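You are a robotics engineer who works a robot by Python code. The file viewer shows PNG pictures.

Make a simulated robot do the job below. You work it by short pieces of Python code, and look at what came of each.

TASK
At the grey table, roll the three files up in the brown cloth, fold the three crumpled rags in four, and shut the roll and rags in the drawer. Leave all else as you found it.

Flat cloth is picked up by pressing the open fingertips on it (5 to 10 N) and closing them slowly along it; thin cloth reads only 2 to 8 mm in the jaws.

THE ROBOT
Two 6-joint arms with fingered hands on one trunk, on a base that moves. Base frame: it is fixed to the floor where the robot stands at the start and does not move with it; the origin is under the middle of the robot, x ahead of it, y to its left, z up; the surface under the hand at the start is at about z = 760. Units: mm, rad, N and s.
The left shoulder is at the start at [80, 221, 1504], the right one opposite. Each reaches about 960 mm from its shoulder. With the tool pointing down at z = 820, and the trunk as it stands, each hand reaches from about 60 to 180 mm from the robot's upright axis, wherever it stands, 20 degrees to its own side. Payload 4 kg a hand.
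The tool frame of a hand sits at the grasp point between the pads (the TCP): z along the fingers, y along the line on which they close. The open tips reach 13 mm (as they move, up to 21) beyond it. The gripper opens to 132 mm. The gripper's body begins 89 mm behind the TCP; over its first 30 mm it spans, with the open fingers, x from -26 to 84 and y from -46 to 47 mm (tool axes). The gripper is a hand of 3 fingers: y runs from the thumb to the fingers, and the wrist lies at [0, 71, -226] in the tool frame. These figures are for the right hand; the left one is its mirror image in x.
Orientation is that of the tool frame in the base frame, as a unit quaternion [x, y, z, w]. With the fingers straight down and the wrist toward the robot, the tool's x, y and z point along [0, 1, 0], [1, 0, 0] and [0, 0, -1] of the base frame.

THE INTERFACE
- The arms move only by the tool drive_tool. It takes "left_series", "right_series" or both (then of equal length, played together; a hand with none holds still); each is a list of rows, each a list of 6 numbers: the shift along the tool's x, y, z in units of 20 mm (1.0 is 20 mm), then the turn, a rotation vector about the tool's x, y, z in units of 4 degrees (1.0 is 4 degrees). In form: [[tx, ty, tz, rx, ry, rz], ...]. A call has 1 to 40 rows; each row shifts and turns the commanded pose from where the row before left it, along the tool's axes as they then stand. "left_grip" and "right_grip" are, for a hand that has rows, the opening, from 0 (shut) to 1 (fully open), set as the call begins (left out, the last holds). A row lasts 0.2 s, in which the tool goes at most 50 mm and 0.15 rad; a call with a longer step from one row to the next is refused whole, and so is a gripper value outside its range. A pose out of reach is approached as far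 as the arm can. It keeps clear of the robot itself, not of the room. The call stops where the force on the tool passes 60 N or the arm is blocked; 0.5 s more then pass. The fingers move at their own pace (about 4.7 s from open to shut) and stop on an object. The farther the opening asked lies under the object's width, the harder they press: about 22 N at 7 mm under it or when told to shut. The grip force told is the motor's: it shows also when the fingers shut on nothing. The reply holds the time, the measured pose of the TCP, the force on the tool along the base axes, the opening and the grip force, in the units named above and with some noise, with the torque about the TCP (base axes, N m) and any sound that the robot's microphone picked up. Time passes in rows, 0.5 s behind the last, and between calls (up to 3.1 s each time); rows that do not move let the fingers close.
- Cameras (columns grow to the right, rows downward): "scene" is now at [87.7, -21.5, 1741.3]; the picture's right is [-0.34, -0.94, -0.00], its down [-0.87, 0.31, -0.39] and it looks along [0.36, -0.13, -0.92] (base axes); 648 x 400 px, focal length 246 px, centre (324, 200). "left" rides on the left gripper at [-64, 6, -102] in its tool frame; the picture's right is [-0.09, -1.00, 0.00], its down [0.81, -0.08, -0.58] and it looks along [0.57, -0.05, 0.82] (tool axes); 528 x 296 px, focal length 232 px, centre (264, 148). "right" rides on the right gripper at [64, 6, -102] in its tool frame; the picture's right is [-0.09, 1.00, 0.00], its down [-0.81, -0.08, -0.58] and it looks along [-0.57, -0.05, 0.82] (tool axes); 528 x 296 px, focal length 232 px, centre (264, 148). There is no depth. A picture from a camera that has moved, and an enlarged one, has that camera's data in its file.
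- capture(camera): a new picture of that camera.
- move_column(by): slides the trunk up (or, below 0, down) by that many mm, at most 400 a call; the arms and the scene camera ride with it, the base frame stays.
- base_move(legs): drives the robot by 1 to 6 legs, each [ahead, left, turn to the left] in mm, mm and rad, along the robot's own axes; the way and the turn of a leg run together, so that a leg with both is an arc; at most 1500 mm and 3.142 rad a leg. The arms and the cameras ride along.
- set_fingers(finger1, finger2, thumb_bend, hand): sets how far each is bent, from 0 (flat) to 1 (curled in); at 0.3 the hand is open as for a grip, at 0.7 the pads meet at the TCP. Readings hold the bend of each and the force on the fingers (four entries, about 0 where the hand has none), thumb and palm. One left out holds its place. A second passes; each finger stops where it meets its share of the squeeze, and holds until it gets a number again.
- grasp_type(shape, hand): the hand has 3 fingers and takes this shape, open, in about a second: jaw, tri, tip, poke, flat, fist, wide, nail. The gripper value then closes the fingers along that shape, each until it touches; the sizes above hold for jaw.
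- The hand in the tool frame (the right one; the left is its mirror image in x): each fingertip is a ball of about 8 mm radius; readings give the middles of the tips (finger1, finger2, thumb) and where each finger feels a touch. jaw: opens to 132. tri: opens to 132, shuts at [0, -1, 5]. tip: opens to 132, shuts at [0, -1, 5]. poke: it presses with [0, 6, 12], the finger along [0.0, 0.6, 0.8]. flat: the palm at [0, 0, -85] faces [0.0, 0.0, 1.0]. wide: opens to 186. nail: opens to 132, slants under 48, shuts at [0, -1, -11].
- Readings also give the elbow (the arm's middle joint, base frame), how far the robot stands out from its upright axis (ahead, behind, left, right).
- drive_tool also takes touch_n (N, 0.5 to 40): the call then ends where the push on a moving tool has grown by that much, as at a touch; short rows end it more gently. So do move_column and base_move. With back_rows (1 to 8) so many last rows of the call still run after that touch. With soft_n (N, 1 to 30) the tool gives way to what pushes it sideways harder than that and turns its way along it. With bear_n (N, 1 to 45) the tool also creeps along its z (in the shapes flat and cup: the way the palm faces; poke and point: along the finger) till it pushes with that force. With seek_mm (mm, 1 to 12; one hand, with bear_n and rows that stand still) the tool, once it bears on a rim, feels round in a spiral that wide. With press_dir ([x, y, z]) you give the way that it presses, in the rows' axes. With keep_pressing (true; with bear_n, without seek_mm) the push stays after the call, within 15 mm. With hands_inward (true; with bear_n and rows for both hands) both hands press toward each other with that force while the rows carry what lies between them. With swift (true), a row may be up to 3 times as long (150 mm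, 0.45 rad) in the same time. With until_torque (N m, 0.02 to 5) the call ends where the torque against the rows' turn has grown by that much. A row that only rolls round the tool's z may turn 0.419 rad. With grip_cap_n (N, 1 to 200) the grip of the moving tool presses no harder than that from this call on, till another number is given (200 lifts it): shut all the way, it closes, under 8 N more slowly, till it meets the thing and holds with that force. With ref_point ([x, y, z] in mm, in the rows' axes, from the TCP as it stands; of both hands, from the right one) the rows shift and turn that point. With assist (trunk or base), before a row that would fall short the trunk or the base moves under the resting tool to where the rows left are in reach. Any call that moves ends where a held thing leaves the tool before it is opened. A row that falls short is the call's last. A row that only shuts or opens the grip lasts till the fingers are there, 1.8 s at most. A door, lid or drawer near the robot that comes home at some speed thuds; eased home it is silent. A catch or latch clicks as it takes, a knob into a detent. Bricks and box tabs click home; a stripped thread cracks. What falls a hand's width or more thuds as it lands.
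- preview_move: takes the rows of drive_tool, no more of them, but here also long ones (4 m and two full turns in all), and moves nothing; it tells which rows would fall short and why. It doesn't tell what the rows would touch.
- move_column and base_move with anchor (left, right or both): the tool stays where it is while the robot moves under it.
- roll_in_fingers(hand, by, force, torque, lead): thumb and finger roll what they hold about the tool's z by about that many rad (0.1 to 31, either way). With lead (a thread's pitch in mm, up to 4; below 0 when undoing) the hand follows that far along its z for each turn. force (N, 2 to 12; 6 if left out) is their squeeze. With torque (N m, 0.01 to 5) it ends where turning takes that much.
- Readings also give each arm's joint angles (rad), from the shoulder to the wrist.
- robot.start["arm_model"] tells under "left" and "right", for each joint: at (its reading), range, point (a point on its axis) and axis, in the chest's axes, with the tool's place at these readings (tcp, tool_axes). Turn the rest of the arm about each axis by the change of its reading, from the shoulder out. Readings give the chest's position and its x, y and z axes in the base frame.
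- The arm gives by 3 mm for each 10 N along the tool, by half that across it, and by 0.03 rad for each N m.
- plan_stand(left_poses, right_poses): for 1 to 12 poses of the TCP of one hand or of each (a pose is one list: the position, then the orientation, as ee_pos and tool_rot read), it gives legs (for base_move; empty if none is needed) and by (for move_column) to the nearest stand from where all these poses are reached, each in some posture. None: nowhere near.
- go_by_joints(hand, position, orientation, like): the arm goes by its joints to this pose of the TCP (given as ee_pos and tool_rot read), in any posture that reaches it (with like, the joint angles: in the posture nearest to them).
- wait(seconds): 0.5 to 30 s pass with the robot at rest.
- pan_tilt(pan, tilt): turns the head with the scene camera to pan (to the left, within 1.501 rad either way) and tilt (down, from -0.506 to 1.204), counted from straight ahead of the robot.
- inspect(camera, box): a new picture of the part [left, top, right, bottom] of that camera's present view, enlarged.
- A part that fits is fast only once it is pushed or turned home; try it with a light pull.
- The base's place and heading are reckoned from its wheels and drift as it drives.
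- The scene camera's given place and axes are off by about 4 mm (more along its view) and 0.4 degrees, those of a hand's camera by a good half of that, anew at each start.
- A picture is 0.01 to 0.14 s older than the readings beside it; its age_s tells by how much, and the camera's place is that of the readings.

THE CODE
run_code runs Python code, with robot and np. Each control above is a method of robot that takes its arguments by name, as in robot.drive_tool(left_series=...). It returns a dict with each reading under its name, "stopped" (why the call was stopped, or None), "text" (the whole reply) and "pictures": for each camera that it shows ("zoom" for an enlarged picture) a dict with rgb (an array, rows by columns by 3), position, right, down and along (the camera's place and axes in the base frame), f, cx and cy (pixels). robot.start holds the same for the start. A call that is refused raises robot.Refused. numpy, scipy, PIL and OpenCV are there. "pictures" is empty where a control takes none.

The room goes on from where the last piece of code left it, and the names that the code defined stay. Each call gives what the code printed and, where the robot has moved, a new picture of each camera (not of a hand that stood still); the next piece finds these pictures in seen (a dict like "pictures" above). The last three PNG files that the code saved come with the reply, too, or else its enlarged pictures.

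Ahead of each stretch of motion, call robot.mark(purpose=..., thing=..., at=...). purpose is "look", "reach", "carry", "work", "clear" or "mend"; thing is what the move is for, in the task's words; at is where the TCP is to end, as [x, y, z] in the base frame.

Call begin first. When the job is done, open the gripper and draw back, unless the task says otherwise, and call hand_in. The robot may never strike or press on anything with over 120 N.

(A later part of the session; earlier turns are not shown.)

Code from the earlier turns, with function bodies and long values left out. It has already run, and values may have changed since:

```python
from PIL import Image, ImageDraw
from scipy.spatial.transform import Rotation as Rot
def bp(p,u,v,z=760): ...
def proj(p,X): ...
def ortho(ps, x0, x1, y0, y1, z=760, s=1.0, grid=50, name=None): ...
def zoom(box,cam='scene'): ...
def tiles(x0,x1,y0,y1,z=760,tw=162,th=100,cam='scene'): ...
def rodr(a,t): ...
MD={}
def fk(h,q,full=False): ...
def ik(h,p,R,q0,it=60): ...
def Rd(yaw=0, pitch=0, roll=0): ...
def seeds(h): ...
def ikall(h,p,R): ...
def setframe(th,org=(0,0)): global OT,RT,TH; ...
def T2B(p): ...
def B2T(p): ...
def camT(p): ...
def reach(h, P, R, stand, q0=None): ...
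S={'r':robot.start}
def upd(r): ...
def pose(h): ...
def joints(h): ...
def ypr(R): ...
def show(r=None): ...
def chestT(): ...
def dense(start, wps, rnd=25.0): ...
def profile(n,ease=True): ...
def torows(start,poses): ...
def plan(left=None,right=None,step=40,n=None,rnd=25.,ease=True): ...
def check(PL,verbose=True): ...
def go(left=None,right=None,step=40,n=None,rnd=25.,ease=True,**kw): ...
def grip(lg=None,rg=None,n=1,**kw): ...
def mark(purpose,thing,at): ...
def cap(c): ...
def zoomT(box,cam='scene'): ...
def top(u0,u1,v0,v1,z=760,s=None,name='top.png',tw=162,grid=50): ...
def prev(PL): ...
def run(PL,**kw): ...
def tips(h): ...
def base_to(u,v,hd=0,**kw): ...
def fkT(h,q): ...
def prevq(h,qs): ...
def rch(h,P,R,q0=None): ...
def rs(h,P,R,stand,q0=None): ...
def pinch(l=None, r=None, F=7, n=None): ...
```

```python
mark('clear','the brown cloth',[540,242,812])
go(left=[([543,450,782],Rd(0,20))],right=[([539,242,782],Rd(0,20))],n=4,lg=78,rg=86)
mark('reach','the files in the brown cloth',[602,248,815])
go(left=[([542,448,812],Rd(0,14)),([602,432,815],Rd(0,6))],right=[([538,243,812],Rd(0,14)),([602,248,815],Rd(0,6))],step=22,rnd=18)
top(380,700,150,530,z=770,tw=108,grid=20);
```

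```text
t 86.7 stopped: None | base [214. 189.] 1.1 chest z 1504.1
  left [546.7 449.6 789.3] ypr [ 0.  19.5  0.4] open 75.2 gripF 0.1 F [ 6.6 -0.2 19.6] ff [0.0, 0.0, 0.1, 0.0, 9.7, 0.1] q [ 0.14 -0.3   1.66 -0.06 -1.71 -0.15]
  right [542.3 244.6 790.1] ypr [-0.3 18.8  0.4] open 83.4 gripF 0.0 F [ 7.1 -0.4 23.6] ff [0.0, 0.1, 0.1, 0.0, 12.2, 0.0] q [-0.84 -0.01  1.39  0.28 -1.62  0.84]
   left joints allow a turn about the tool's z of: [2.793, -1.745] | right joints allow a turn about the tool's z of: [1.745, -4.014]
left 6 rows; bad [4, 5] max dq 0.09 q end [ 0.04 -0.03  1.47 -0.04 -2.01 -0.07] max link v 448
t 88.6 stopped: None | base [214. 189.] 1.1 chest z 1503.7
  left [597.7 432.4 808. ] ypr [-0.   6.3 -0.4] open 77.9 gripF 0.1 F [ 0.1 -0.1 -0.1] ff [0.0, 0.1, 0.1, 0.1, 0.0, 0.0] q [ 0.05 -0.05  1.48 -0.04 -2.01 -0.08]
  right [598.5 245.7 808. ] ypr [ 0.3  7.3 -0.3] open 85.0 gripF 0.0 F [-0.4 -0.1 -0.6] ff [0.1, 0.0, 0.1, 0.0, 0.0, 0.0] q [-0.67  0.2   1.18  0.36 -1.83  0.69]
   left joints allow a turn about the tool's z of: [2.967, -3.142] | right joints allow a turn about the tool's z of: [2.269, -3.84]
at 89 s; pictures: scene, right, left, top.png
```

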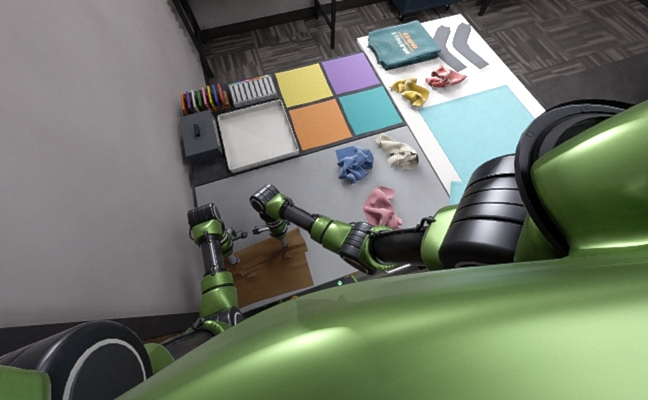

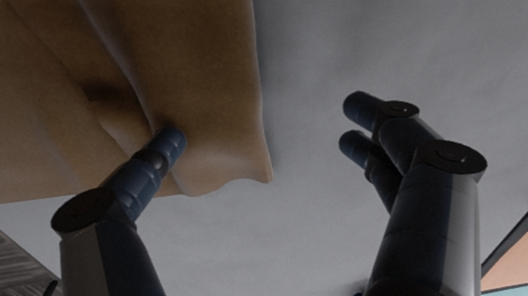

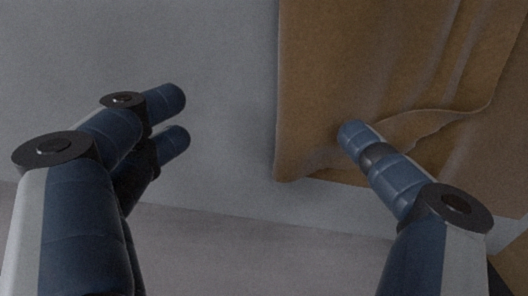

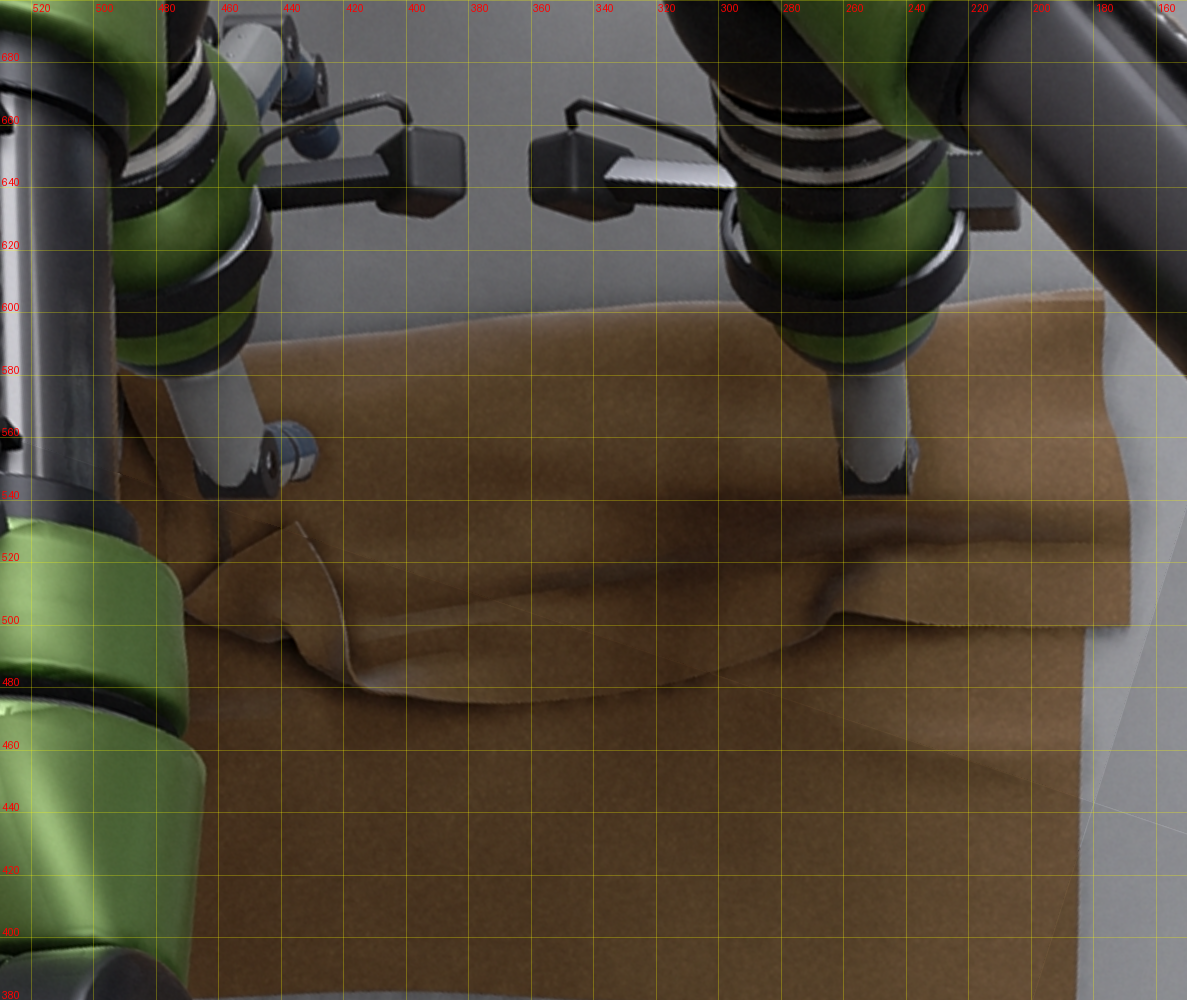

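```python
pl=zoomT([200,0,528,184],'left');pr=zoomT([0,20,328,204],'right')
def enh(im):
    im=im.astype(float);lo,hi=np.percentile(im,1),np.percentile(im,99.5)
    return (np.clip((im-lo)/(hi-lo),0,1)**0.8*255).astype(np.uint8)
Image.fromarray(np.vstack([enh(pl['rgb']),enh(pr['rgb'])])).resize((1056,1184),Image.BICUBIC).save('a.png')
ortho(cap('left'),460,620,360,520,z=778,s=5,grid=20,name='b.png')
ortho(cap('right'),460,620,160,320,z=778,s=5,grid=20,name='c.png');
```

```text
at 89 s; pictures: a.png, b.png, c.png
```

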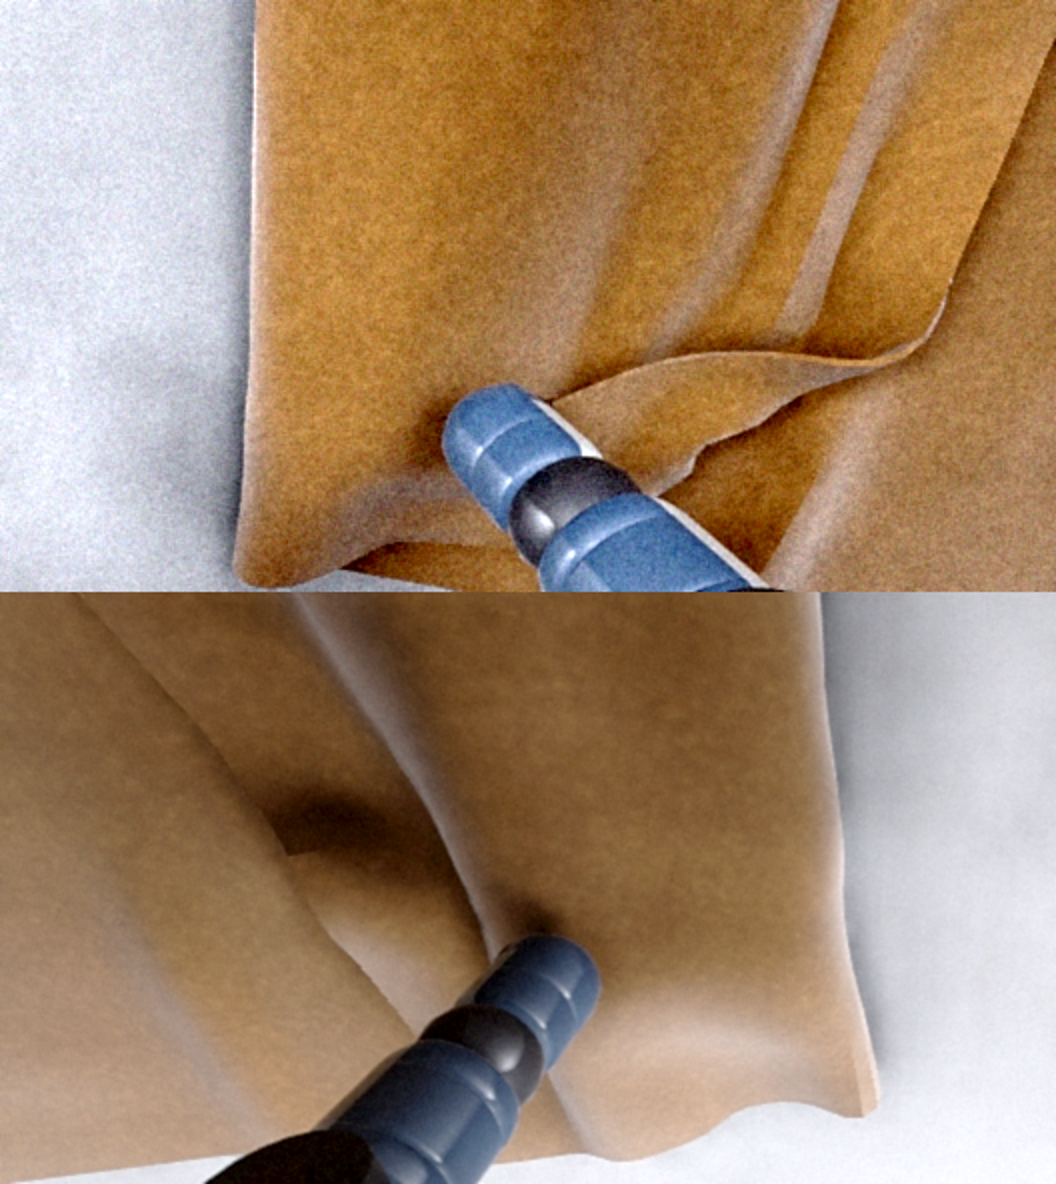

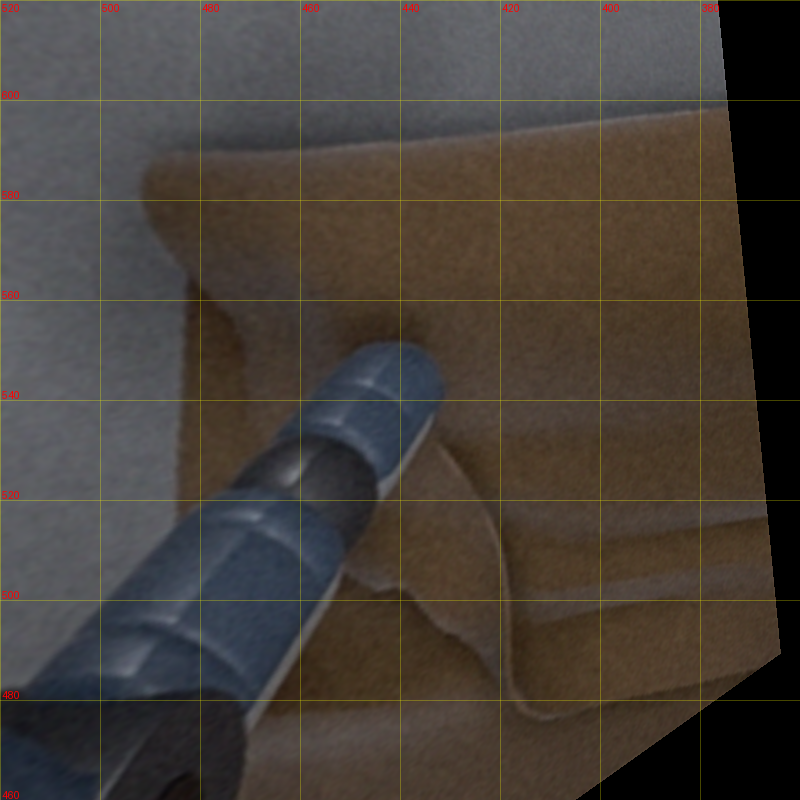

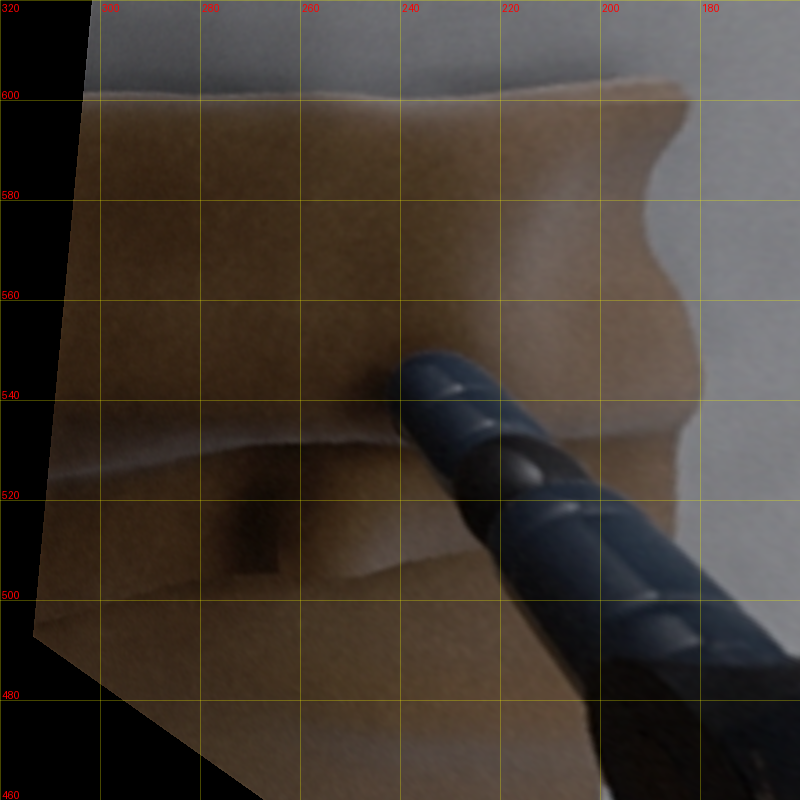

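```python
def tcp_for(h,which,P,R,op):
    # TCP that puts the thumb tip ('t') or the fingers' middle ('f') at P
    y=(op/2+8.3)*(1 if which=='f' else -1)
    return np.array(P,float)-R@np.array([0,y,4.7])
Rl,Rr=Rd(0,16),Rd(0,18)
Pl=tcp_for('left','f',[560,430,795],Rl,41);Pr=tcp_for('right','f',[550,250,795],Rr,35)
mark('mend','the flap of the brown cloth',Pr)
go(left=[(Pl+[0,0,18],Rl),(Pl,Rl)],right=[(Pr+[0,0,18],Rr),(Pr,Rr)],lg=41,rg=35,step=22,rnd=12)
print(tips('left').round(1),tips('right').round(1))
grip(lg=41,rg=35,n=5,bear_n=2.5)
print(tips('left').round(1),tips('right').round(1))
```

```text
t 90.3 stopped: None | base [214. 189.] 1.1 chest z 1503.7
  left [531.4 429.7 791.9] ypr [ 0.1 16.3 -0.1] open 40.9 gripF 0.1 F [ 0.9 -0.8 -0.6] ff [0.0, 0.0, 0.0, 0.1, 0.1, 0.0] q [ 0.06 -0.32  1.68 -0.03 -1.78 -0.08]
  right [524.2 250.2 791.9] ypr [-0.1 17.9 -0.2] open 35.1 gripF 0.1 F [ 0.2 -0.5  0. ] ff [0.0, 0.1, 0.0, 0.0, 0.0, 0.0] q [-0.88 -0.02  1.41  0.3  -1.63  0.89]
   left joints allow a turn about the tool's z of: [2.793, -1.396] | right joints allow a turn about the tool's z of: [1.745, -4.014]
[[561.1 418.5 795.3]
 [561.2 441.8 795.2]
 [503.4 429.5 779.7]] [[549.8 262.4 794.9]
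 [548.6 238.3 794.5]
 [501.  251.  780. ]]
t 91.8 stopped: None | base [214. 189.] 1.1 chest z 1503.8
  left [533.  429.9 787.6] ypr [ 0.1 16.3 -0.1] open 40.9 gripF 0.0 F [ 0.1 -0.7 -0.7] ff [0.0, 0.0, 0.0, 0.0, 0.0, 0.0] q [ 0.06 -0.31  1.66 -0.03 -1.76 -0.08]
  right [524.7 250.6 788.2] ypr [-0.1 18.  -0.2] open 35.5 gripF 0.1 F [-0.1 -0.5  1.6] ff [0.0, 0.1, 0.1, 0.0, 0.0, 0.0] q [-0.88 -0.02  1.4   0.3  -1.62  0.88]
   left joints allow a turn about the tool's z of: [2.793, -1.571] | right joints allow a turn about the tool's z of: [1.745, -4.014]
[[562.7 418.7 791. ]
 [562.8 442.  790.9]
 [505.  429.7 775.4]] [[550.4 262.8 791.2]
 [551.1 238.7 792. ]
 [499.6 250.3 775.4]]
at 92 s; pictures: scene, right, left
```

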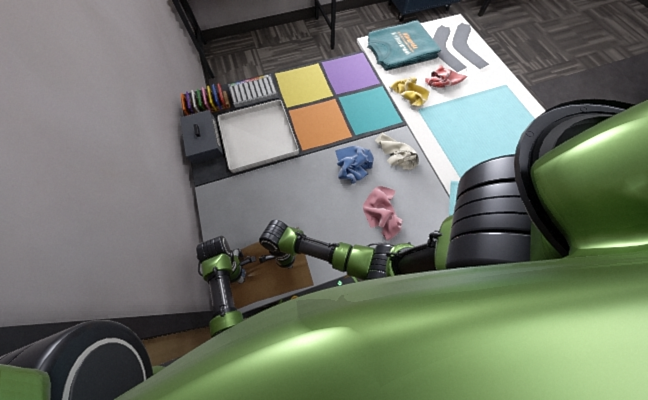

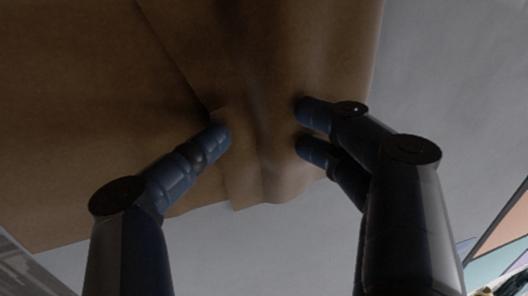

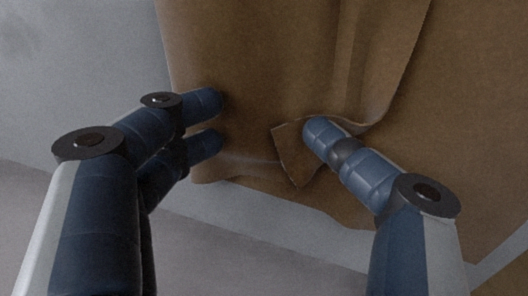

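```python
def rel(h,d): return pose(h)[0]+np.array(d,float)
go(left=[(rel('left',[1,0,-1.8]),None),(rel('left',[31,0,-1.8]),None)],right=[(rel('right',[1,0,-0.6]),None),(rel('right',[31,0,-0.6]),None)],n=8,rnd=1,ease=False)
top(360,680,150,530,z=770,tw=108,grid=20);
```

```text
t 93.9 stopped: None | base [214. 189.] 1.1 chest z 1503.7
  left [562.7 429.5 785.6] ypr [-0.1 16.2 -0.1] open 41.2 gripF 0.2 F [-0.3 -0.6 -0.3] ff [0.0, 0.1, 0.0, 0.0, 0.0, 0.0] q [ 0.05 -0.23  1.6  -0.03 -1.78 -0.07]
  right [555.4 250.2 787.3] ypr [-0.1 17.9 -0.2] open 35.9 gripF 0.1 F [-0.4  0.3 -0.4] ff [0.1, 0.0, 0.0, 0.0, 0.0, 0.1] q [-0.82  0.04  1.33  0.28 -1.63  0.82]
   left joints allow a turn about the tool's z of: [2.793, -1.92] | right joints allow a turn about the tool's z of: [1.92, -4.014]
at 94 s; pictures: scene, right, left, top.png
```

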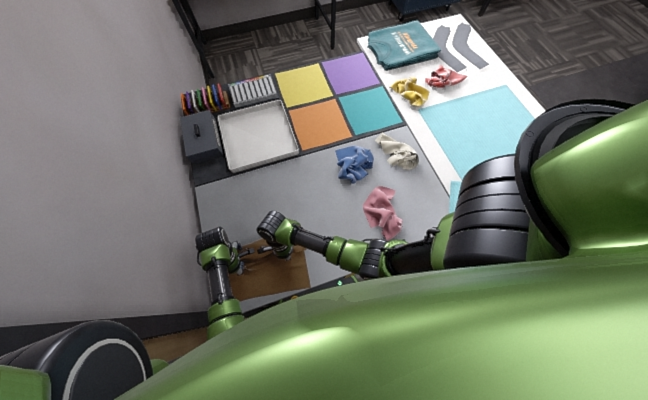

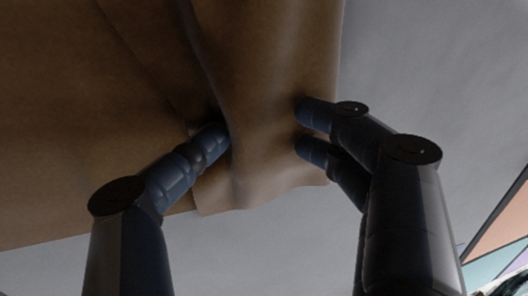

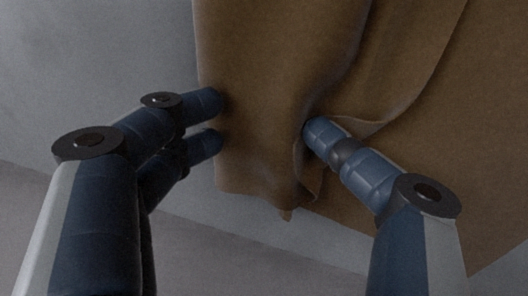

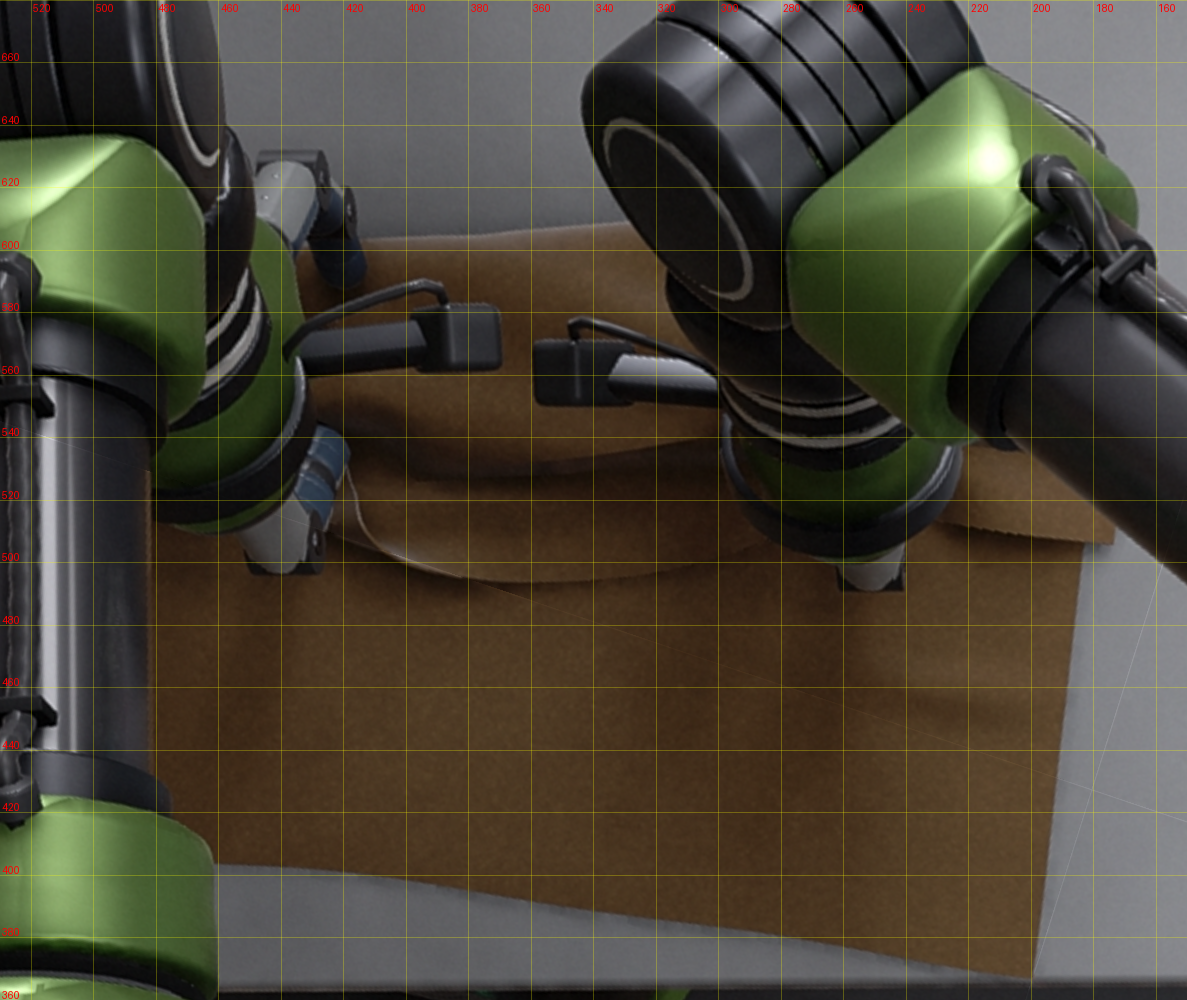

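```python
mark('reach','the files in the brown cloth',[576,250,777.5])
go(left=[([570,431,794],Rd(0,14)),([575,431,787],Rd(0,6)),([574,431,777.8],Rd(0,1.5))],right=[([566,250,796],Rd(0,15)),([577,250,787],Rd(0,6)),([576,250,777.3],Rd(0,0))],lg=70,rg=80,n=8,rnd=8)
mark('work','the files in the brown cloth',[576,250,777.5])
grip(lg=0,rg=0,n=8,grip_cap_n=14)
print(tips('left').round(1),tips('right').round(1))
```

```text
t 96.0 stopped: None | base [214. 189.] 1.1 chest z 1503.7
  left [574.7 431.5 777.4] ypr [-0.1  1.6  0.1] open 69.5 gripF 0.1 F [ 0.2 -0.8  0.3] ff [0.1, 0.0, 0.0, 0.1, 0.0, 0.0] q [ 0.04 -0.03  1.35 -0.04 -1.99 -0.06]
  right [576.5 249.7 777.6] ypr [ 0.1 -0.3  0.1] open 79.8 gripF 0.0 F [-0.4  0.5 -0.2] ff [0.0, 0.0, 0.0, 0.0, 0.0, 0.0] q [-0.66  0.27  0.96  0.43 -1.79  0.65]
   left joints allow a turn about the tool's z of: [2.967, -3.142] | right joints allow a turn about the tool's z of: [2.269, -3.84]
t 98.9 stopped: None | base [214. 189.] 1.1 chest z 1503.8
  left [574.9 431.4 777.7] ypr [-0.1  1.6  0.1] open 36.1 gripF 0.0 F [ 1.3 -0.3  1.4] ff [0.3, 0.1, 0.0, 0.0, 0.1, 0.0] q [ 0.04 -0.03  1.35 -0.04 -1.99 -0.06]
  right [576.7 249.7 777.9] ypr [ 0.1 -0.3  0.2] open 55.4 gripF 0.0 F [0.9 0.6 1.1] ff [0.0, 0.1, 0.0, 0.1, 0.1, 0.0] q [-0.66  0.27  0.96  0.43 -1.79  0.65]
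   left joints allow a turn about the tool's z of: [2.967, -3.142] | right joints allow a turn about the tool's z of: [2.269, -3.84]
[[592.5 418.9 772.1]
 [591.  443.2 772.5]
 [534.8 430.8 773.4]] [[602.9 261.7 771.5]
 [603.3 238.7 771.7]
 [527.8 249.7 773.9]]
at 99 s; pictures: scene, right, left
```

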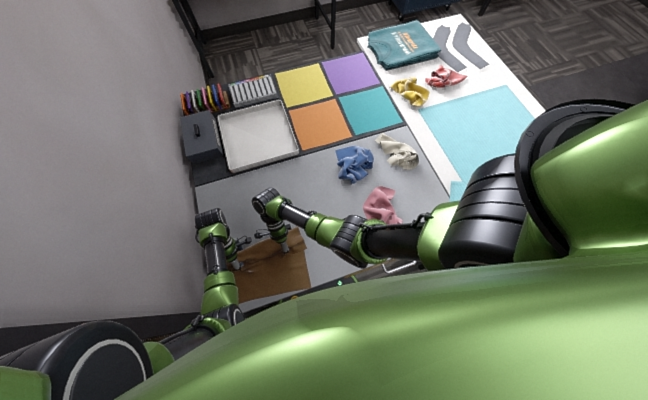

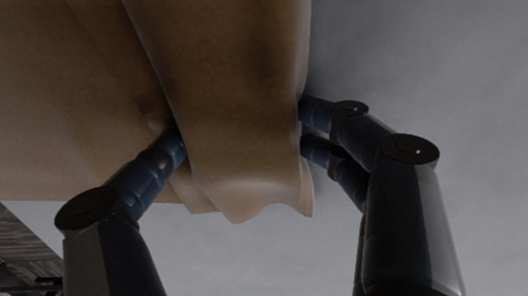

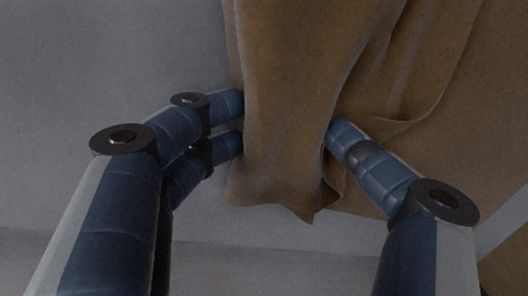

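```python
grip(lg=0,rg=0,n=2)
print(tips('left').round(1),tips('right').round(1),S['r']['left_bend'],S['r']['right_bend'])
```

```text
t 102.4 stopped: None | base [214. 189.] 1.1 chest z 1503.8
  left [574.2 431.5 779.1] ypr [-0.   1.6  0.1] open 31.1 gripF 13.9 F [-0.6  0.1  6.5] ff [6.7, 6.5, 0.0, 0.1, 0.8, 0.1] q [ 0.04 -0.03  1.36 -0.04 -1.99 -0.06]
  right [576.  250.1 778.5] ypr [ 0.1 -0.4  0. ] open 55.4 gripF 14.0 F [-2.9  0.6  2.7] ff [0.1, 0.1, 0.1, 0.1, 0.9, 0.0] q [-0.66  0.27  0.96  0.43 -1.8   0.65]
   left joints allow a turn about the tool's z of: [2.967, -3.142] | right joints allow a turn about the tool's z of: [2.269, -3.84]
[[581.6 420.  774. ]
 [580.7 444.  773.9]
 [532.3 431.  773.6]] [[594.4 261.8 773.3]
 [595.8 237.6 772.6]
 [520.7 250.5 774.8]] [0.7, 0.7, 0.5] [0.64, 0.63, 0.43]
at 102 s; pictures: scene, left
```

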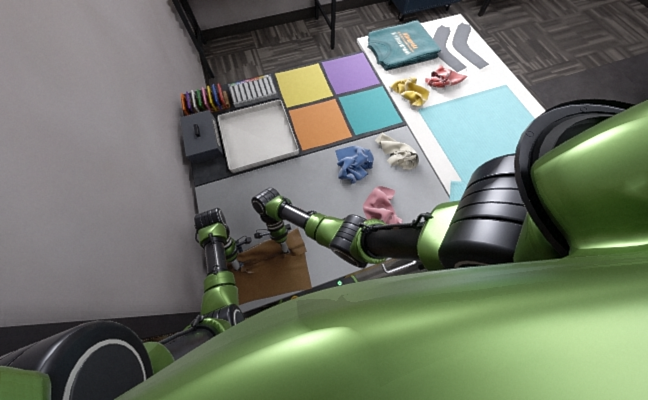

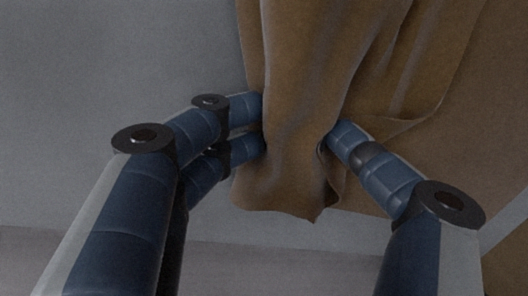

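```python
def Rp(d): return Rot.from_euler('y',-d,degrees=True).as_matrix()  # top toward the robot
def about(h,C0,path):
    # path: list of (u,z,dpitch) for the bundle's middle C0=(u,z)
    p,R=pose(h);c0=np.array([C0[0],p[1],C0[1]]);out=[]
    for u,z,d in path: out.append((np.array([u,p[1],z])+Rp(d)@(p-c0),Rp(d)@R))
    return out
path=[(563,782,8),(582,802,32),(615,822,65),(642,836,100)]
PL=plan(left=about('left',(557,772),path),right=about('right',(557,772),path),step=34,rnd=20)
check(PL);print(prev(PL),PL['left'][-1][0].round(),ypr(PL['left'][-5][1]).round())
```

```text
left 19 rows; bad [] max dq 1.12 q end [ 0.16 -0.39  1.19  2.62 -0.32 -2.73] max link v 431
right 19 rows; bad [] max dq 0.16 q end [-1.21  0.05  0.84 -1.32 -0.99  2.08] max link v 250
[] [632. 432. 852.] [-0. 83.  0.]
at 106 s; pictures: scene
```

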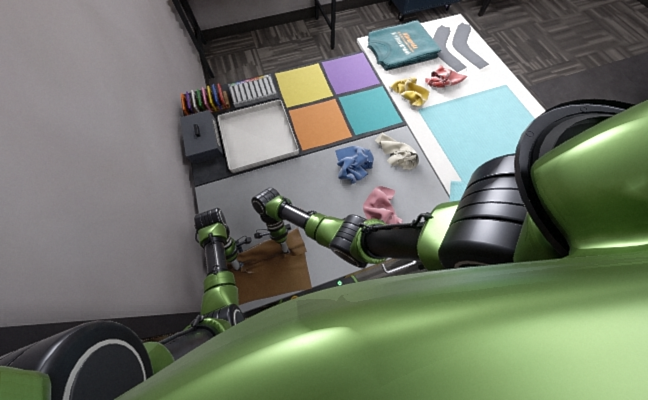

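```python
def inplane(PL,h='left'):
    c,Rc=chestT();sh=Rc@MD[h]['pt'][1]+c;out=[]
    for p,R in PL[h]:
        z=R[:,2];th=np.degrees(np.arctan2(np.hypot(z[0],z[1]),-z[2]))
        w=np.clip((th-25)/40,0,1)
        x=R[:,0];cur=np.arctan2(-x[0],x[1]);want=np.arctan2(p[1]-sh[1],p[0]-sh[0])
        out.append((p,Rot.from_euler('z',w*(want-cur)).as_matrix()@R))
    PL[h]=out;return PL
PL=inplane(PL);ok=check(PL);print(prev(PL))
q=joints('left');c,Rc=chestT()
for p,R in PL['left']:
    q,_=ik('left',Rc.T@(p-c),Rc.T@R,q);print(q.round(2),end=' ')
```

```text
left 19 rows; bad [] max dq 0.17 q end [ 0.05 -0.39  1.19 -0.03  0.28  0.02] max link v 431
right 19 rows; bad [] max dq 0.16 q end [-1.21  0.05  0.84 -1.32 -0.99  2.08] max link v 250
[]
[ 0.04 -0.06  1.4  -0.04 -1.97 -0.06] [ 0.04 -0.11  1.48 -0.04 -1.92 -0.06] [ 0.05 -0.17  1.57 -0.03 -1.85 -0.06] [ 0.05 -0.23  1.64 -0.03 -1.76 -0.07] [ 0.06 -0.28  1.7  -0.02 -1.66 -0.07] [ 0.06 -0.33  1.74 -0.01 -1.56 -0.06] [ 0.06 -0.38  1.77 -0.01 -1.44 -0.06] [ 0.06 -0.42  1.78 -0.   -1.31 -0.05] [ 0.06 -0.46  1.78  0.   -1.17 -0.04] [ 0.06 -0.49  1.77  0.01 -1.03 -0.03] [ 0.05 -0.51  1.74  0.   -0.88 -0.02] [ 0.05 -0.52  1.71 -0.   -0.73 -0.  ] [ 0.05 -0.53  1.66  0.   -0.58 -0.01] [ 0.05 -0.52  1.59  0.   -0.41 -0.01] [ 0.05 -0.51  1.52  0.01 -0.25 -0.02] [ 0.05 -0.49  1.43  0.03 -0.09 -0.04] [ 0.04 -0.45  1.33 -0.05  0.08  0.04] [ 0.05 -0.42  1.24 -0.04  0.21  0.03] [ 0.05 -0.39  1.19 -0.03  0.28  0.02]
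at 109 s; pictures: scene
```

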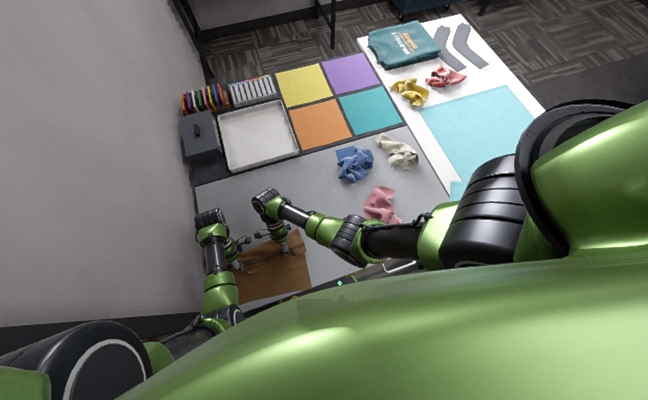

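```python
def yawramp(PL,h,deg):
    out=[]
    for p,R in PL[h]:
        z=R[:,2];th=np.degrees(np.arctan2(np.hypot(z[0],z[1]),-z[2]))
        out.append((p,Rot.from_euler('z',np.clip((th-25)/40,0,1)*deg,degrees=True).as_matrix()@R))
    PL[h]=out;return PL
PL=yawramp(PL,'right',2.5)
mark('work','the files in the brown cloth',PL['right'][-1][0])
run({h:p[:11] for h,p in PL.items()})
print(tips('left').round(1),tips('right').round(1),S['r']['left_bend'],S['r']['right_bend'])
top(380,700,150,530,z=790,tw=108,grid=20);
```

```text
t 111.5 stopped: None | base [214. 189.] 1.1 chest z 1503.7
  left [610.8 431.3 834.7] ypr [ 3.2 60.  -0.1] open 9.7 gripF 13.8 F [ 1.1 -2.4 -3.8] ff [0.1, 0.0, 0.0, 0.0, 0.0, 0.0] q [ 0.06 -0.51  1.74  0.01 -0.88 -0.03]
  right [612.  250.5 837. ] ypr [ 2.  58.5  0.1] open 9.4 gripF 14.3 F [ 0.4 -0.4 -0.3] ff [0.1, 0.0, 0.0, 0.0, 0.1, 0.0] q [-1.03 -0.12  1.47 -0.29 -1.19  1.1 ]
   left joints allow a turn about the tool's z of: [2.967, -0.349] | right joints allow a turn about the tool's z of: [1.222, -4.538]
[[609.3 419.4 827.3]
 [608.2 443.4 827.6]
 [601.3 430.4 816.2]] [[608.7 262.6 829.3]
 [609.  238.2 829.3]
 [602.9 250.8 817.9]] [0.76, 0.76, 0.6] [0.77, 0.77, 0.6]
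at 112 s; pictures: scene, right, left, top.png
```

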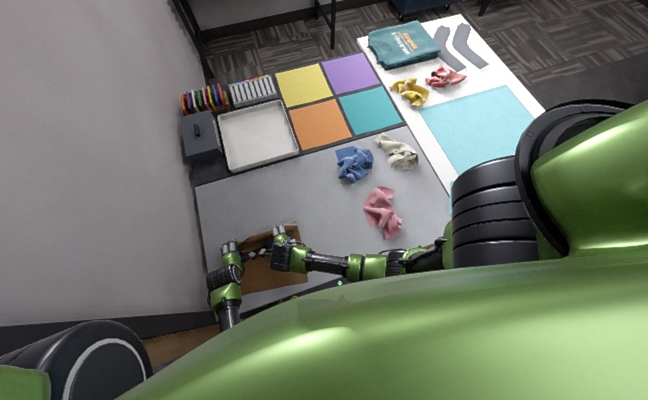

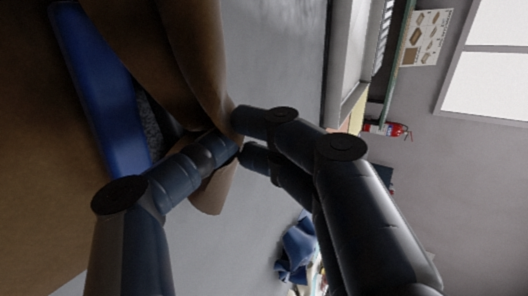

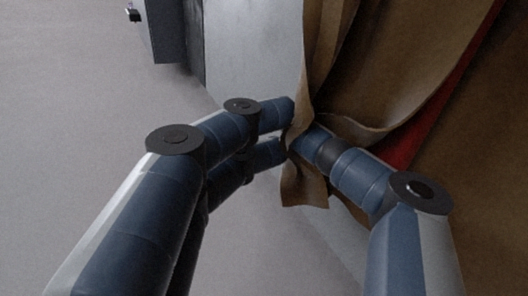

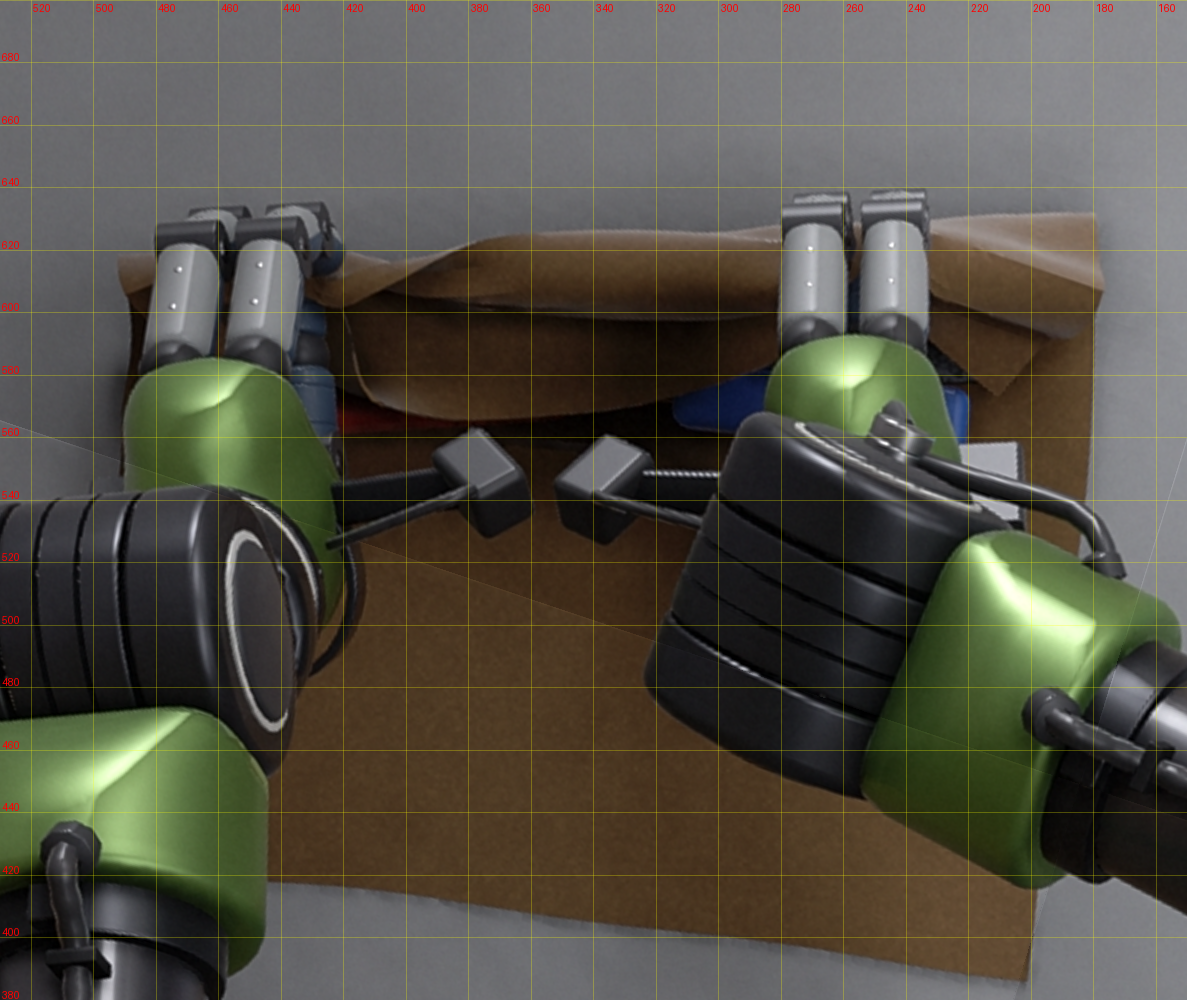

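```python
def thumbto(h,P,R,k=2):
    return (np.array(P,float)-R@np.array(S['r'][h+'_fingertips'][k]),R)
L=[thumbto('left',[590,431,808],Rd(2,38)),thumbto('left',[578,432,794],Rd(0,8))]
Rr=[thumbto('right',[590,250,809],Rd(1,38)),thumbto('right',[578,250,794],Rd(0,8))]
mark('mend','the flap of the brown cloth',Rr[-1][0])
go(left=L,right=Rr,step=32,rnd=10)
print(tips('left').round(1),tips('right').round(1))
top(380,700,150,530,z=772,tw=108,grid=20);
```

```text
t 114.5 stopped: None | base [214. 189.] 1.1 chest z 1503.7
  left [599.2 432.4 798.2] ypr [ 0.   8.1 -0. ] open 9.7 gripF 13.7 F [ 0.2 -0.5  0.3] ff [0.0, 0.1, 0.0, 0.1, 0.0, 0.0] q [ 0.04 -0.06  1.46 -0.04 -1.96 -0.07]
  right [599.1 249.2 799. ] ypr [ 0.1  7.8 -0.3] open 9.4 gripF 14.0 F [-0.1  0.5  0. ] ff [0.0, 0.1, 0.0, 0.0, 0.0, 0.1] q [-0.68  0.21  1.14  0.35 -1.79  0.7 ]
   left joints allow a turn about the tool's z of: [2.793, -2.967] | right joints allow a turn about the tool's z of: [2.094, -3.84]
[[592.1 420.6 795.3]
 [591.3 445.  795.7]
 [578.8 432.1 794.3]] [[591.3 261.4 796.2]
 [591.1 237.  796.8]
 [578.6 249.8 794. ]]
at 114 s; pictures: scene, right, left, top.png
```

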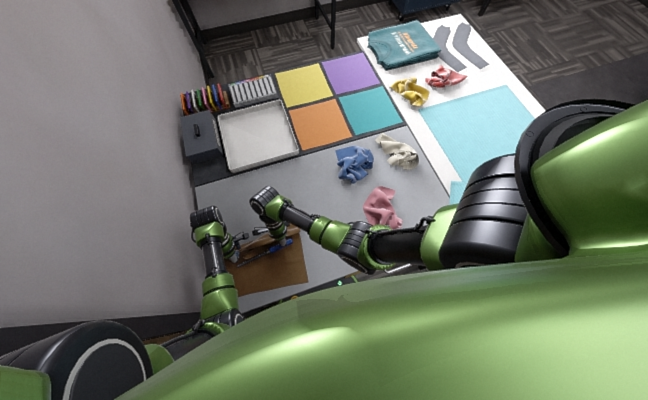

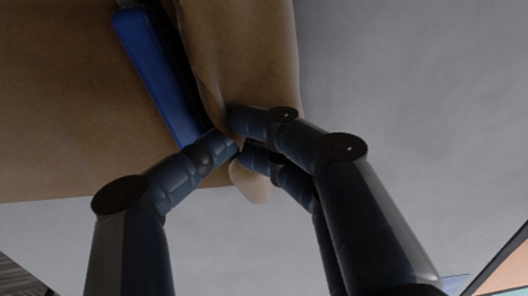

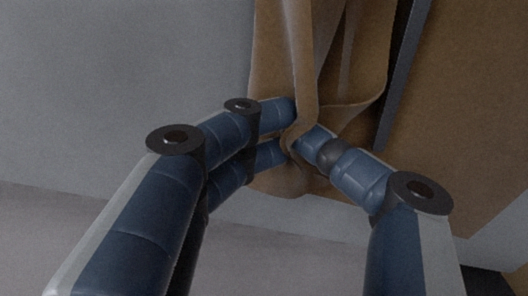

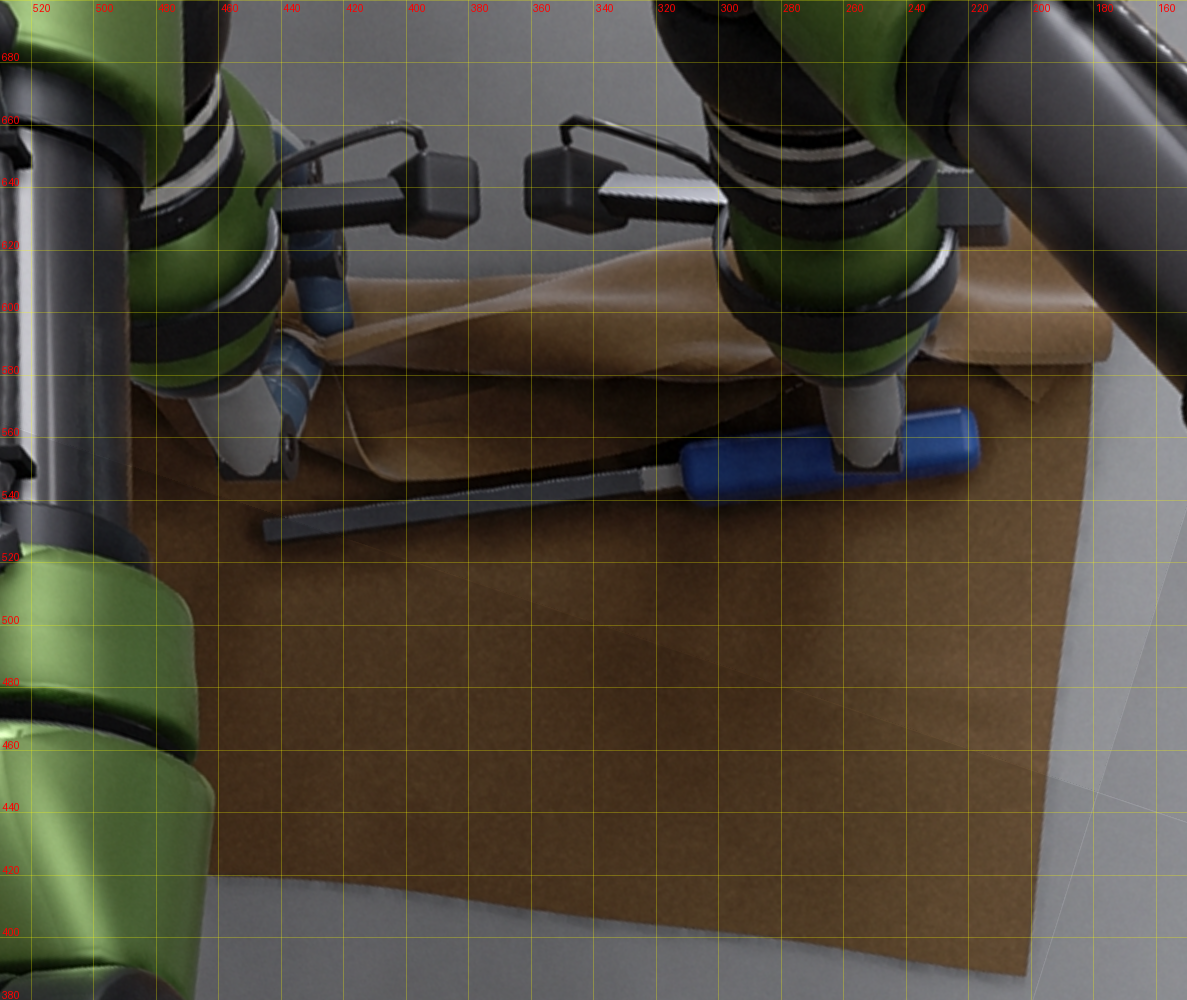

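```python
mark('clear','the flap of the brown cloth',[600,250,835])
go(left=[(rel('left',[3,0,2]),None)],right=[(rel('right',[3,0,2]),None)],n=3,lg=36,rg=36,grip_cap_n=200)
go(left=[([604,436,838],Rd(-3,16))],right=[([596,248,838],Rd(-3,16))],n=5)
mark('reach','the near edge of the brown cloth',[440,250,838])
base_to(60,189)
top(360,700,150,530,z=765,tw=108,grid=20);
```

```text
t 115.5 stopped: None | base [214. 189.] 1.1 chest z 1503.7
  left [602.5 432.9 799.7] ypr [0. 8. 0.] open 35.7 gripF 0.1 F [ 0.3 -0.6 -0.7] ff [0.1, 0.0, 0.0, 0.0, 0.0, 0.0] q [ 0.04 -0.05  1.46 -0.04 -1.96 -0.07]
  right [602.3 248.8 799.8] ypr [ 0.1  7.8 -0.3] open 34.2 gripF 0.0 F [-0.1  0.7 -0.5] ff [0.0, 0.0, 0.0, 0.1, 0.0, 0.0] q [-0.67  0.22  1.14  0.35 -1.79  0.69]
   left joints allow a turn about the tool's z of: [2.793, -2.967] | right joints allow a turn about the tool's z of: [2.269, -3.84]
t 117.1 stopped: None | base [214. 189.] 1.1 chest z 1503.7
  left [604.5 435.5 837.9] ypr [-3.1 16.3 -0. ] open 35.9 gripF 0.0 F [ 0.2 -0.7 -1.1] ff [0.0, 0.0, 0.0, 0.0, 0.0, 0.0] q [ 0.06 -0.16  1.69 -0.06 -1.94 -0.14]
  right [595.6 248.1 838.6] ypr [-3.1 16.   0.1] open 34.6 gripF 0.1 F [-0.1 -0.3  0. ] ff [0.0, 0.1, 0.0, 0.1, 0.1, 0.1] q [-0.73  0.09  1.42  0.3  -1.8   0.82]
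   left joints allow a turn about the tool's z of: [2.618, -2.269] | right joints allow a turn about the tool's z of: [2.094, -4.014]
t 118.7 stopped: None | base [ 54. 187.] 0.3 chest z 1503.7
  left [448.8 431.2 836.6] ypr [-3.8 16.1  0. ] open 35.9 gripF 0.0 F [ 0.2 -0.7 -1. ] ff [0.0, 0.0, 0.1, 0.0, 0.0, 0.0] q [ 0.06 -0.16  1.69 -0.06 -1.94 -0.14]
  right [438.4 243.6 837.4] ypr [-3.7 16.   0. ] open 34.6 gripF 0.2 F [-0.6 -0.2 -0.7] ff [0.1, 0.1, 0.0, 0.1, 0.1, 0.1] q [-0.73  0.09  1.42  0.3  -1.8   0.82]
at 119 s; pictures: scene, right, left, top.png
```

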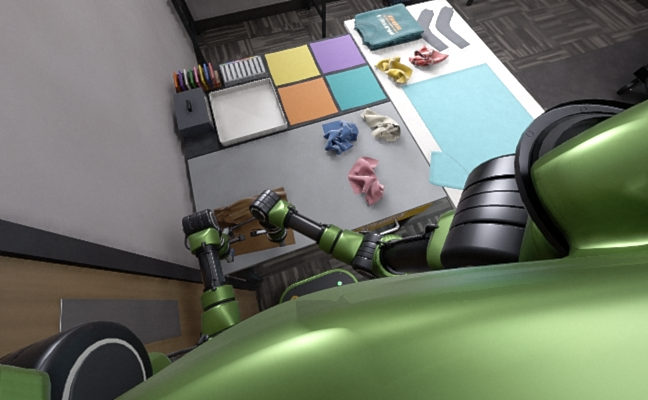

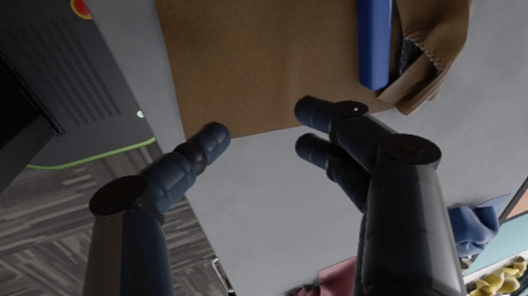

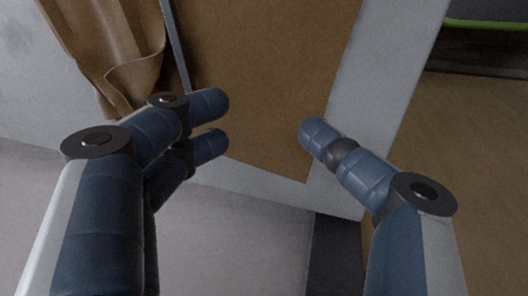

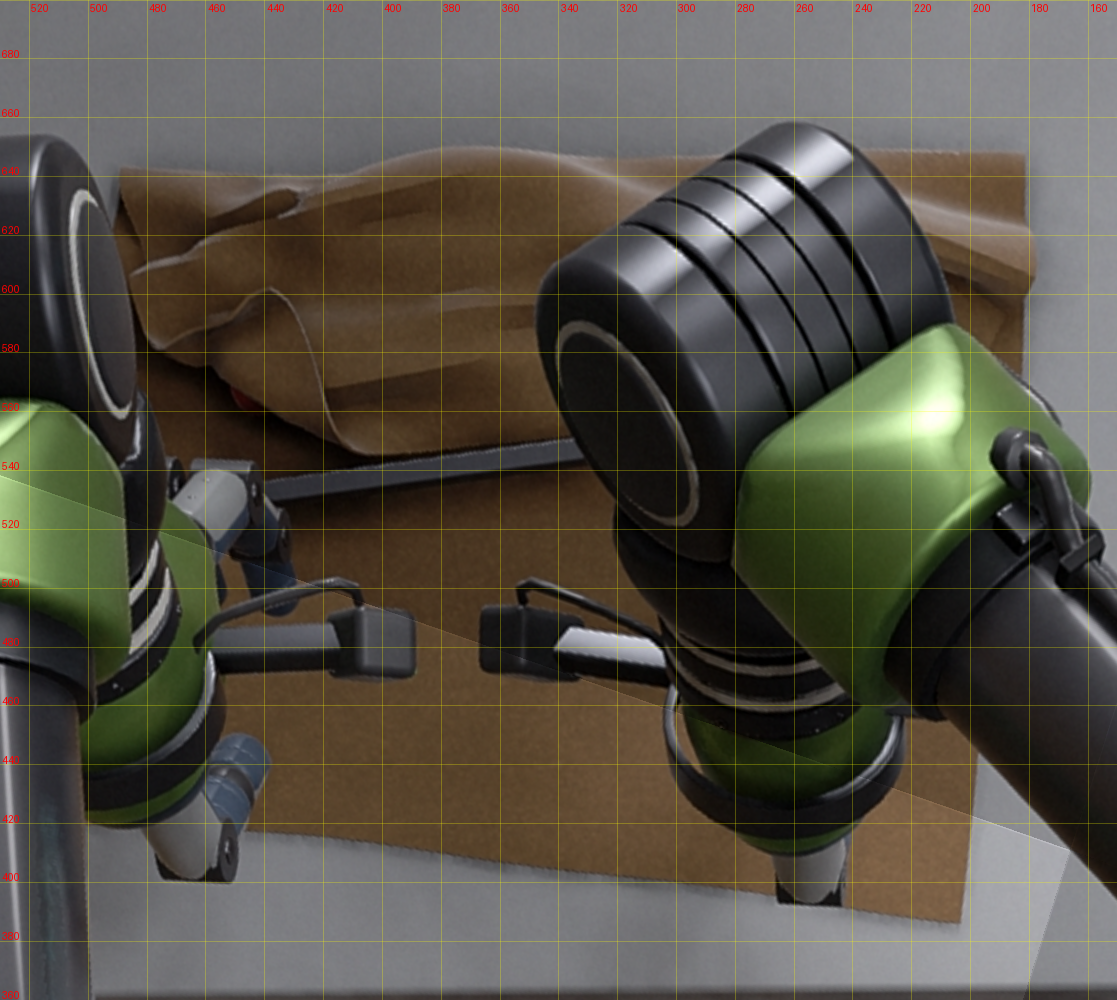

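```python
pr=cap('right');pl=cap('left')
print([bp(pr,*uv,z=762).round(1) for uv in[(155,3),(175,95),(187,141)]])
print([bp(pl,*uv,z=762).round(1) for uv in[(362,3),(330,100),(306,182)]])
```

```text
[array([401.4, 306.6, 762. ]), array([392. , 249.9, 762. ]), array([386.9, 210.1, 762. ])]
[array([410.2, 373.4, 762. ]), array([417.4, 436.5, 762. ]), array([424.5, 522.4, 762. ])]
at 119 s; pictures: none, as the robot has not moved
```

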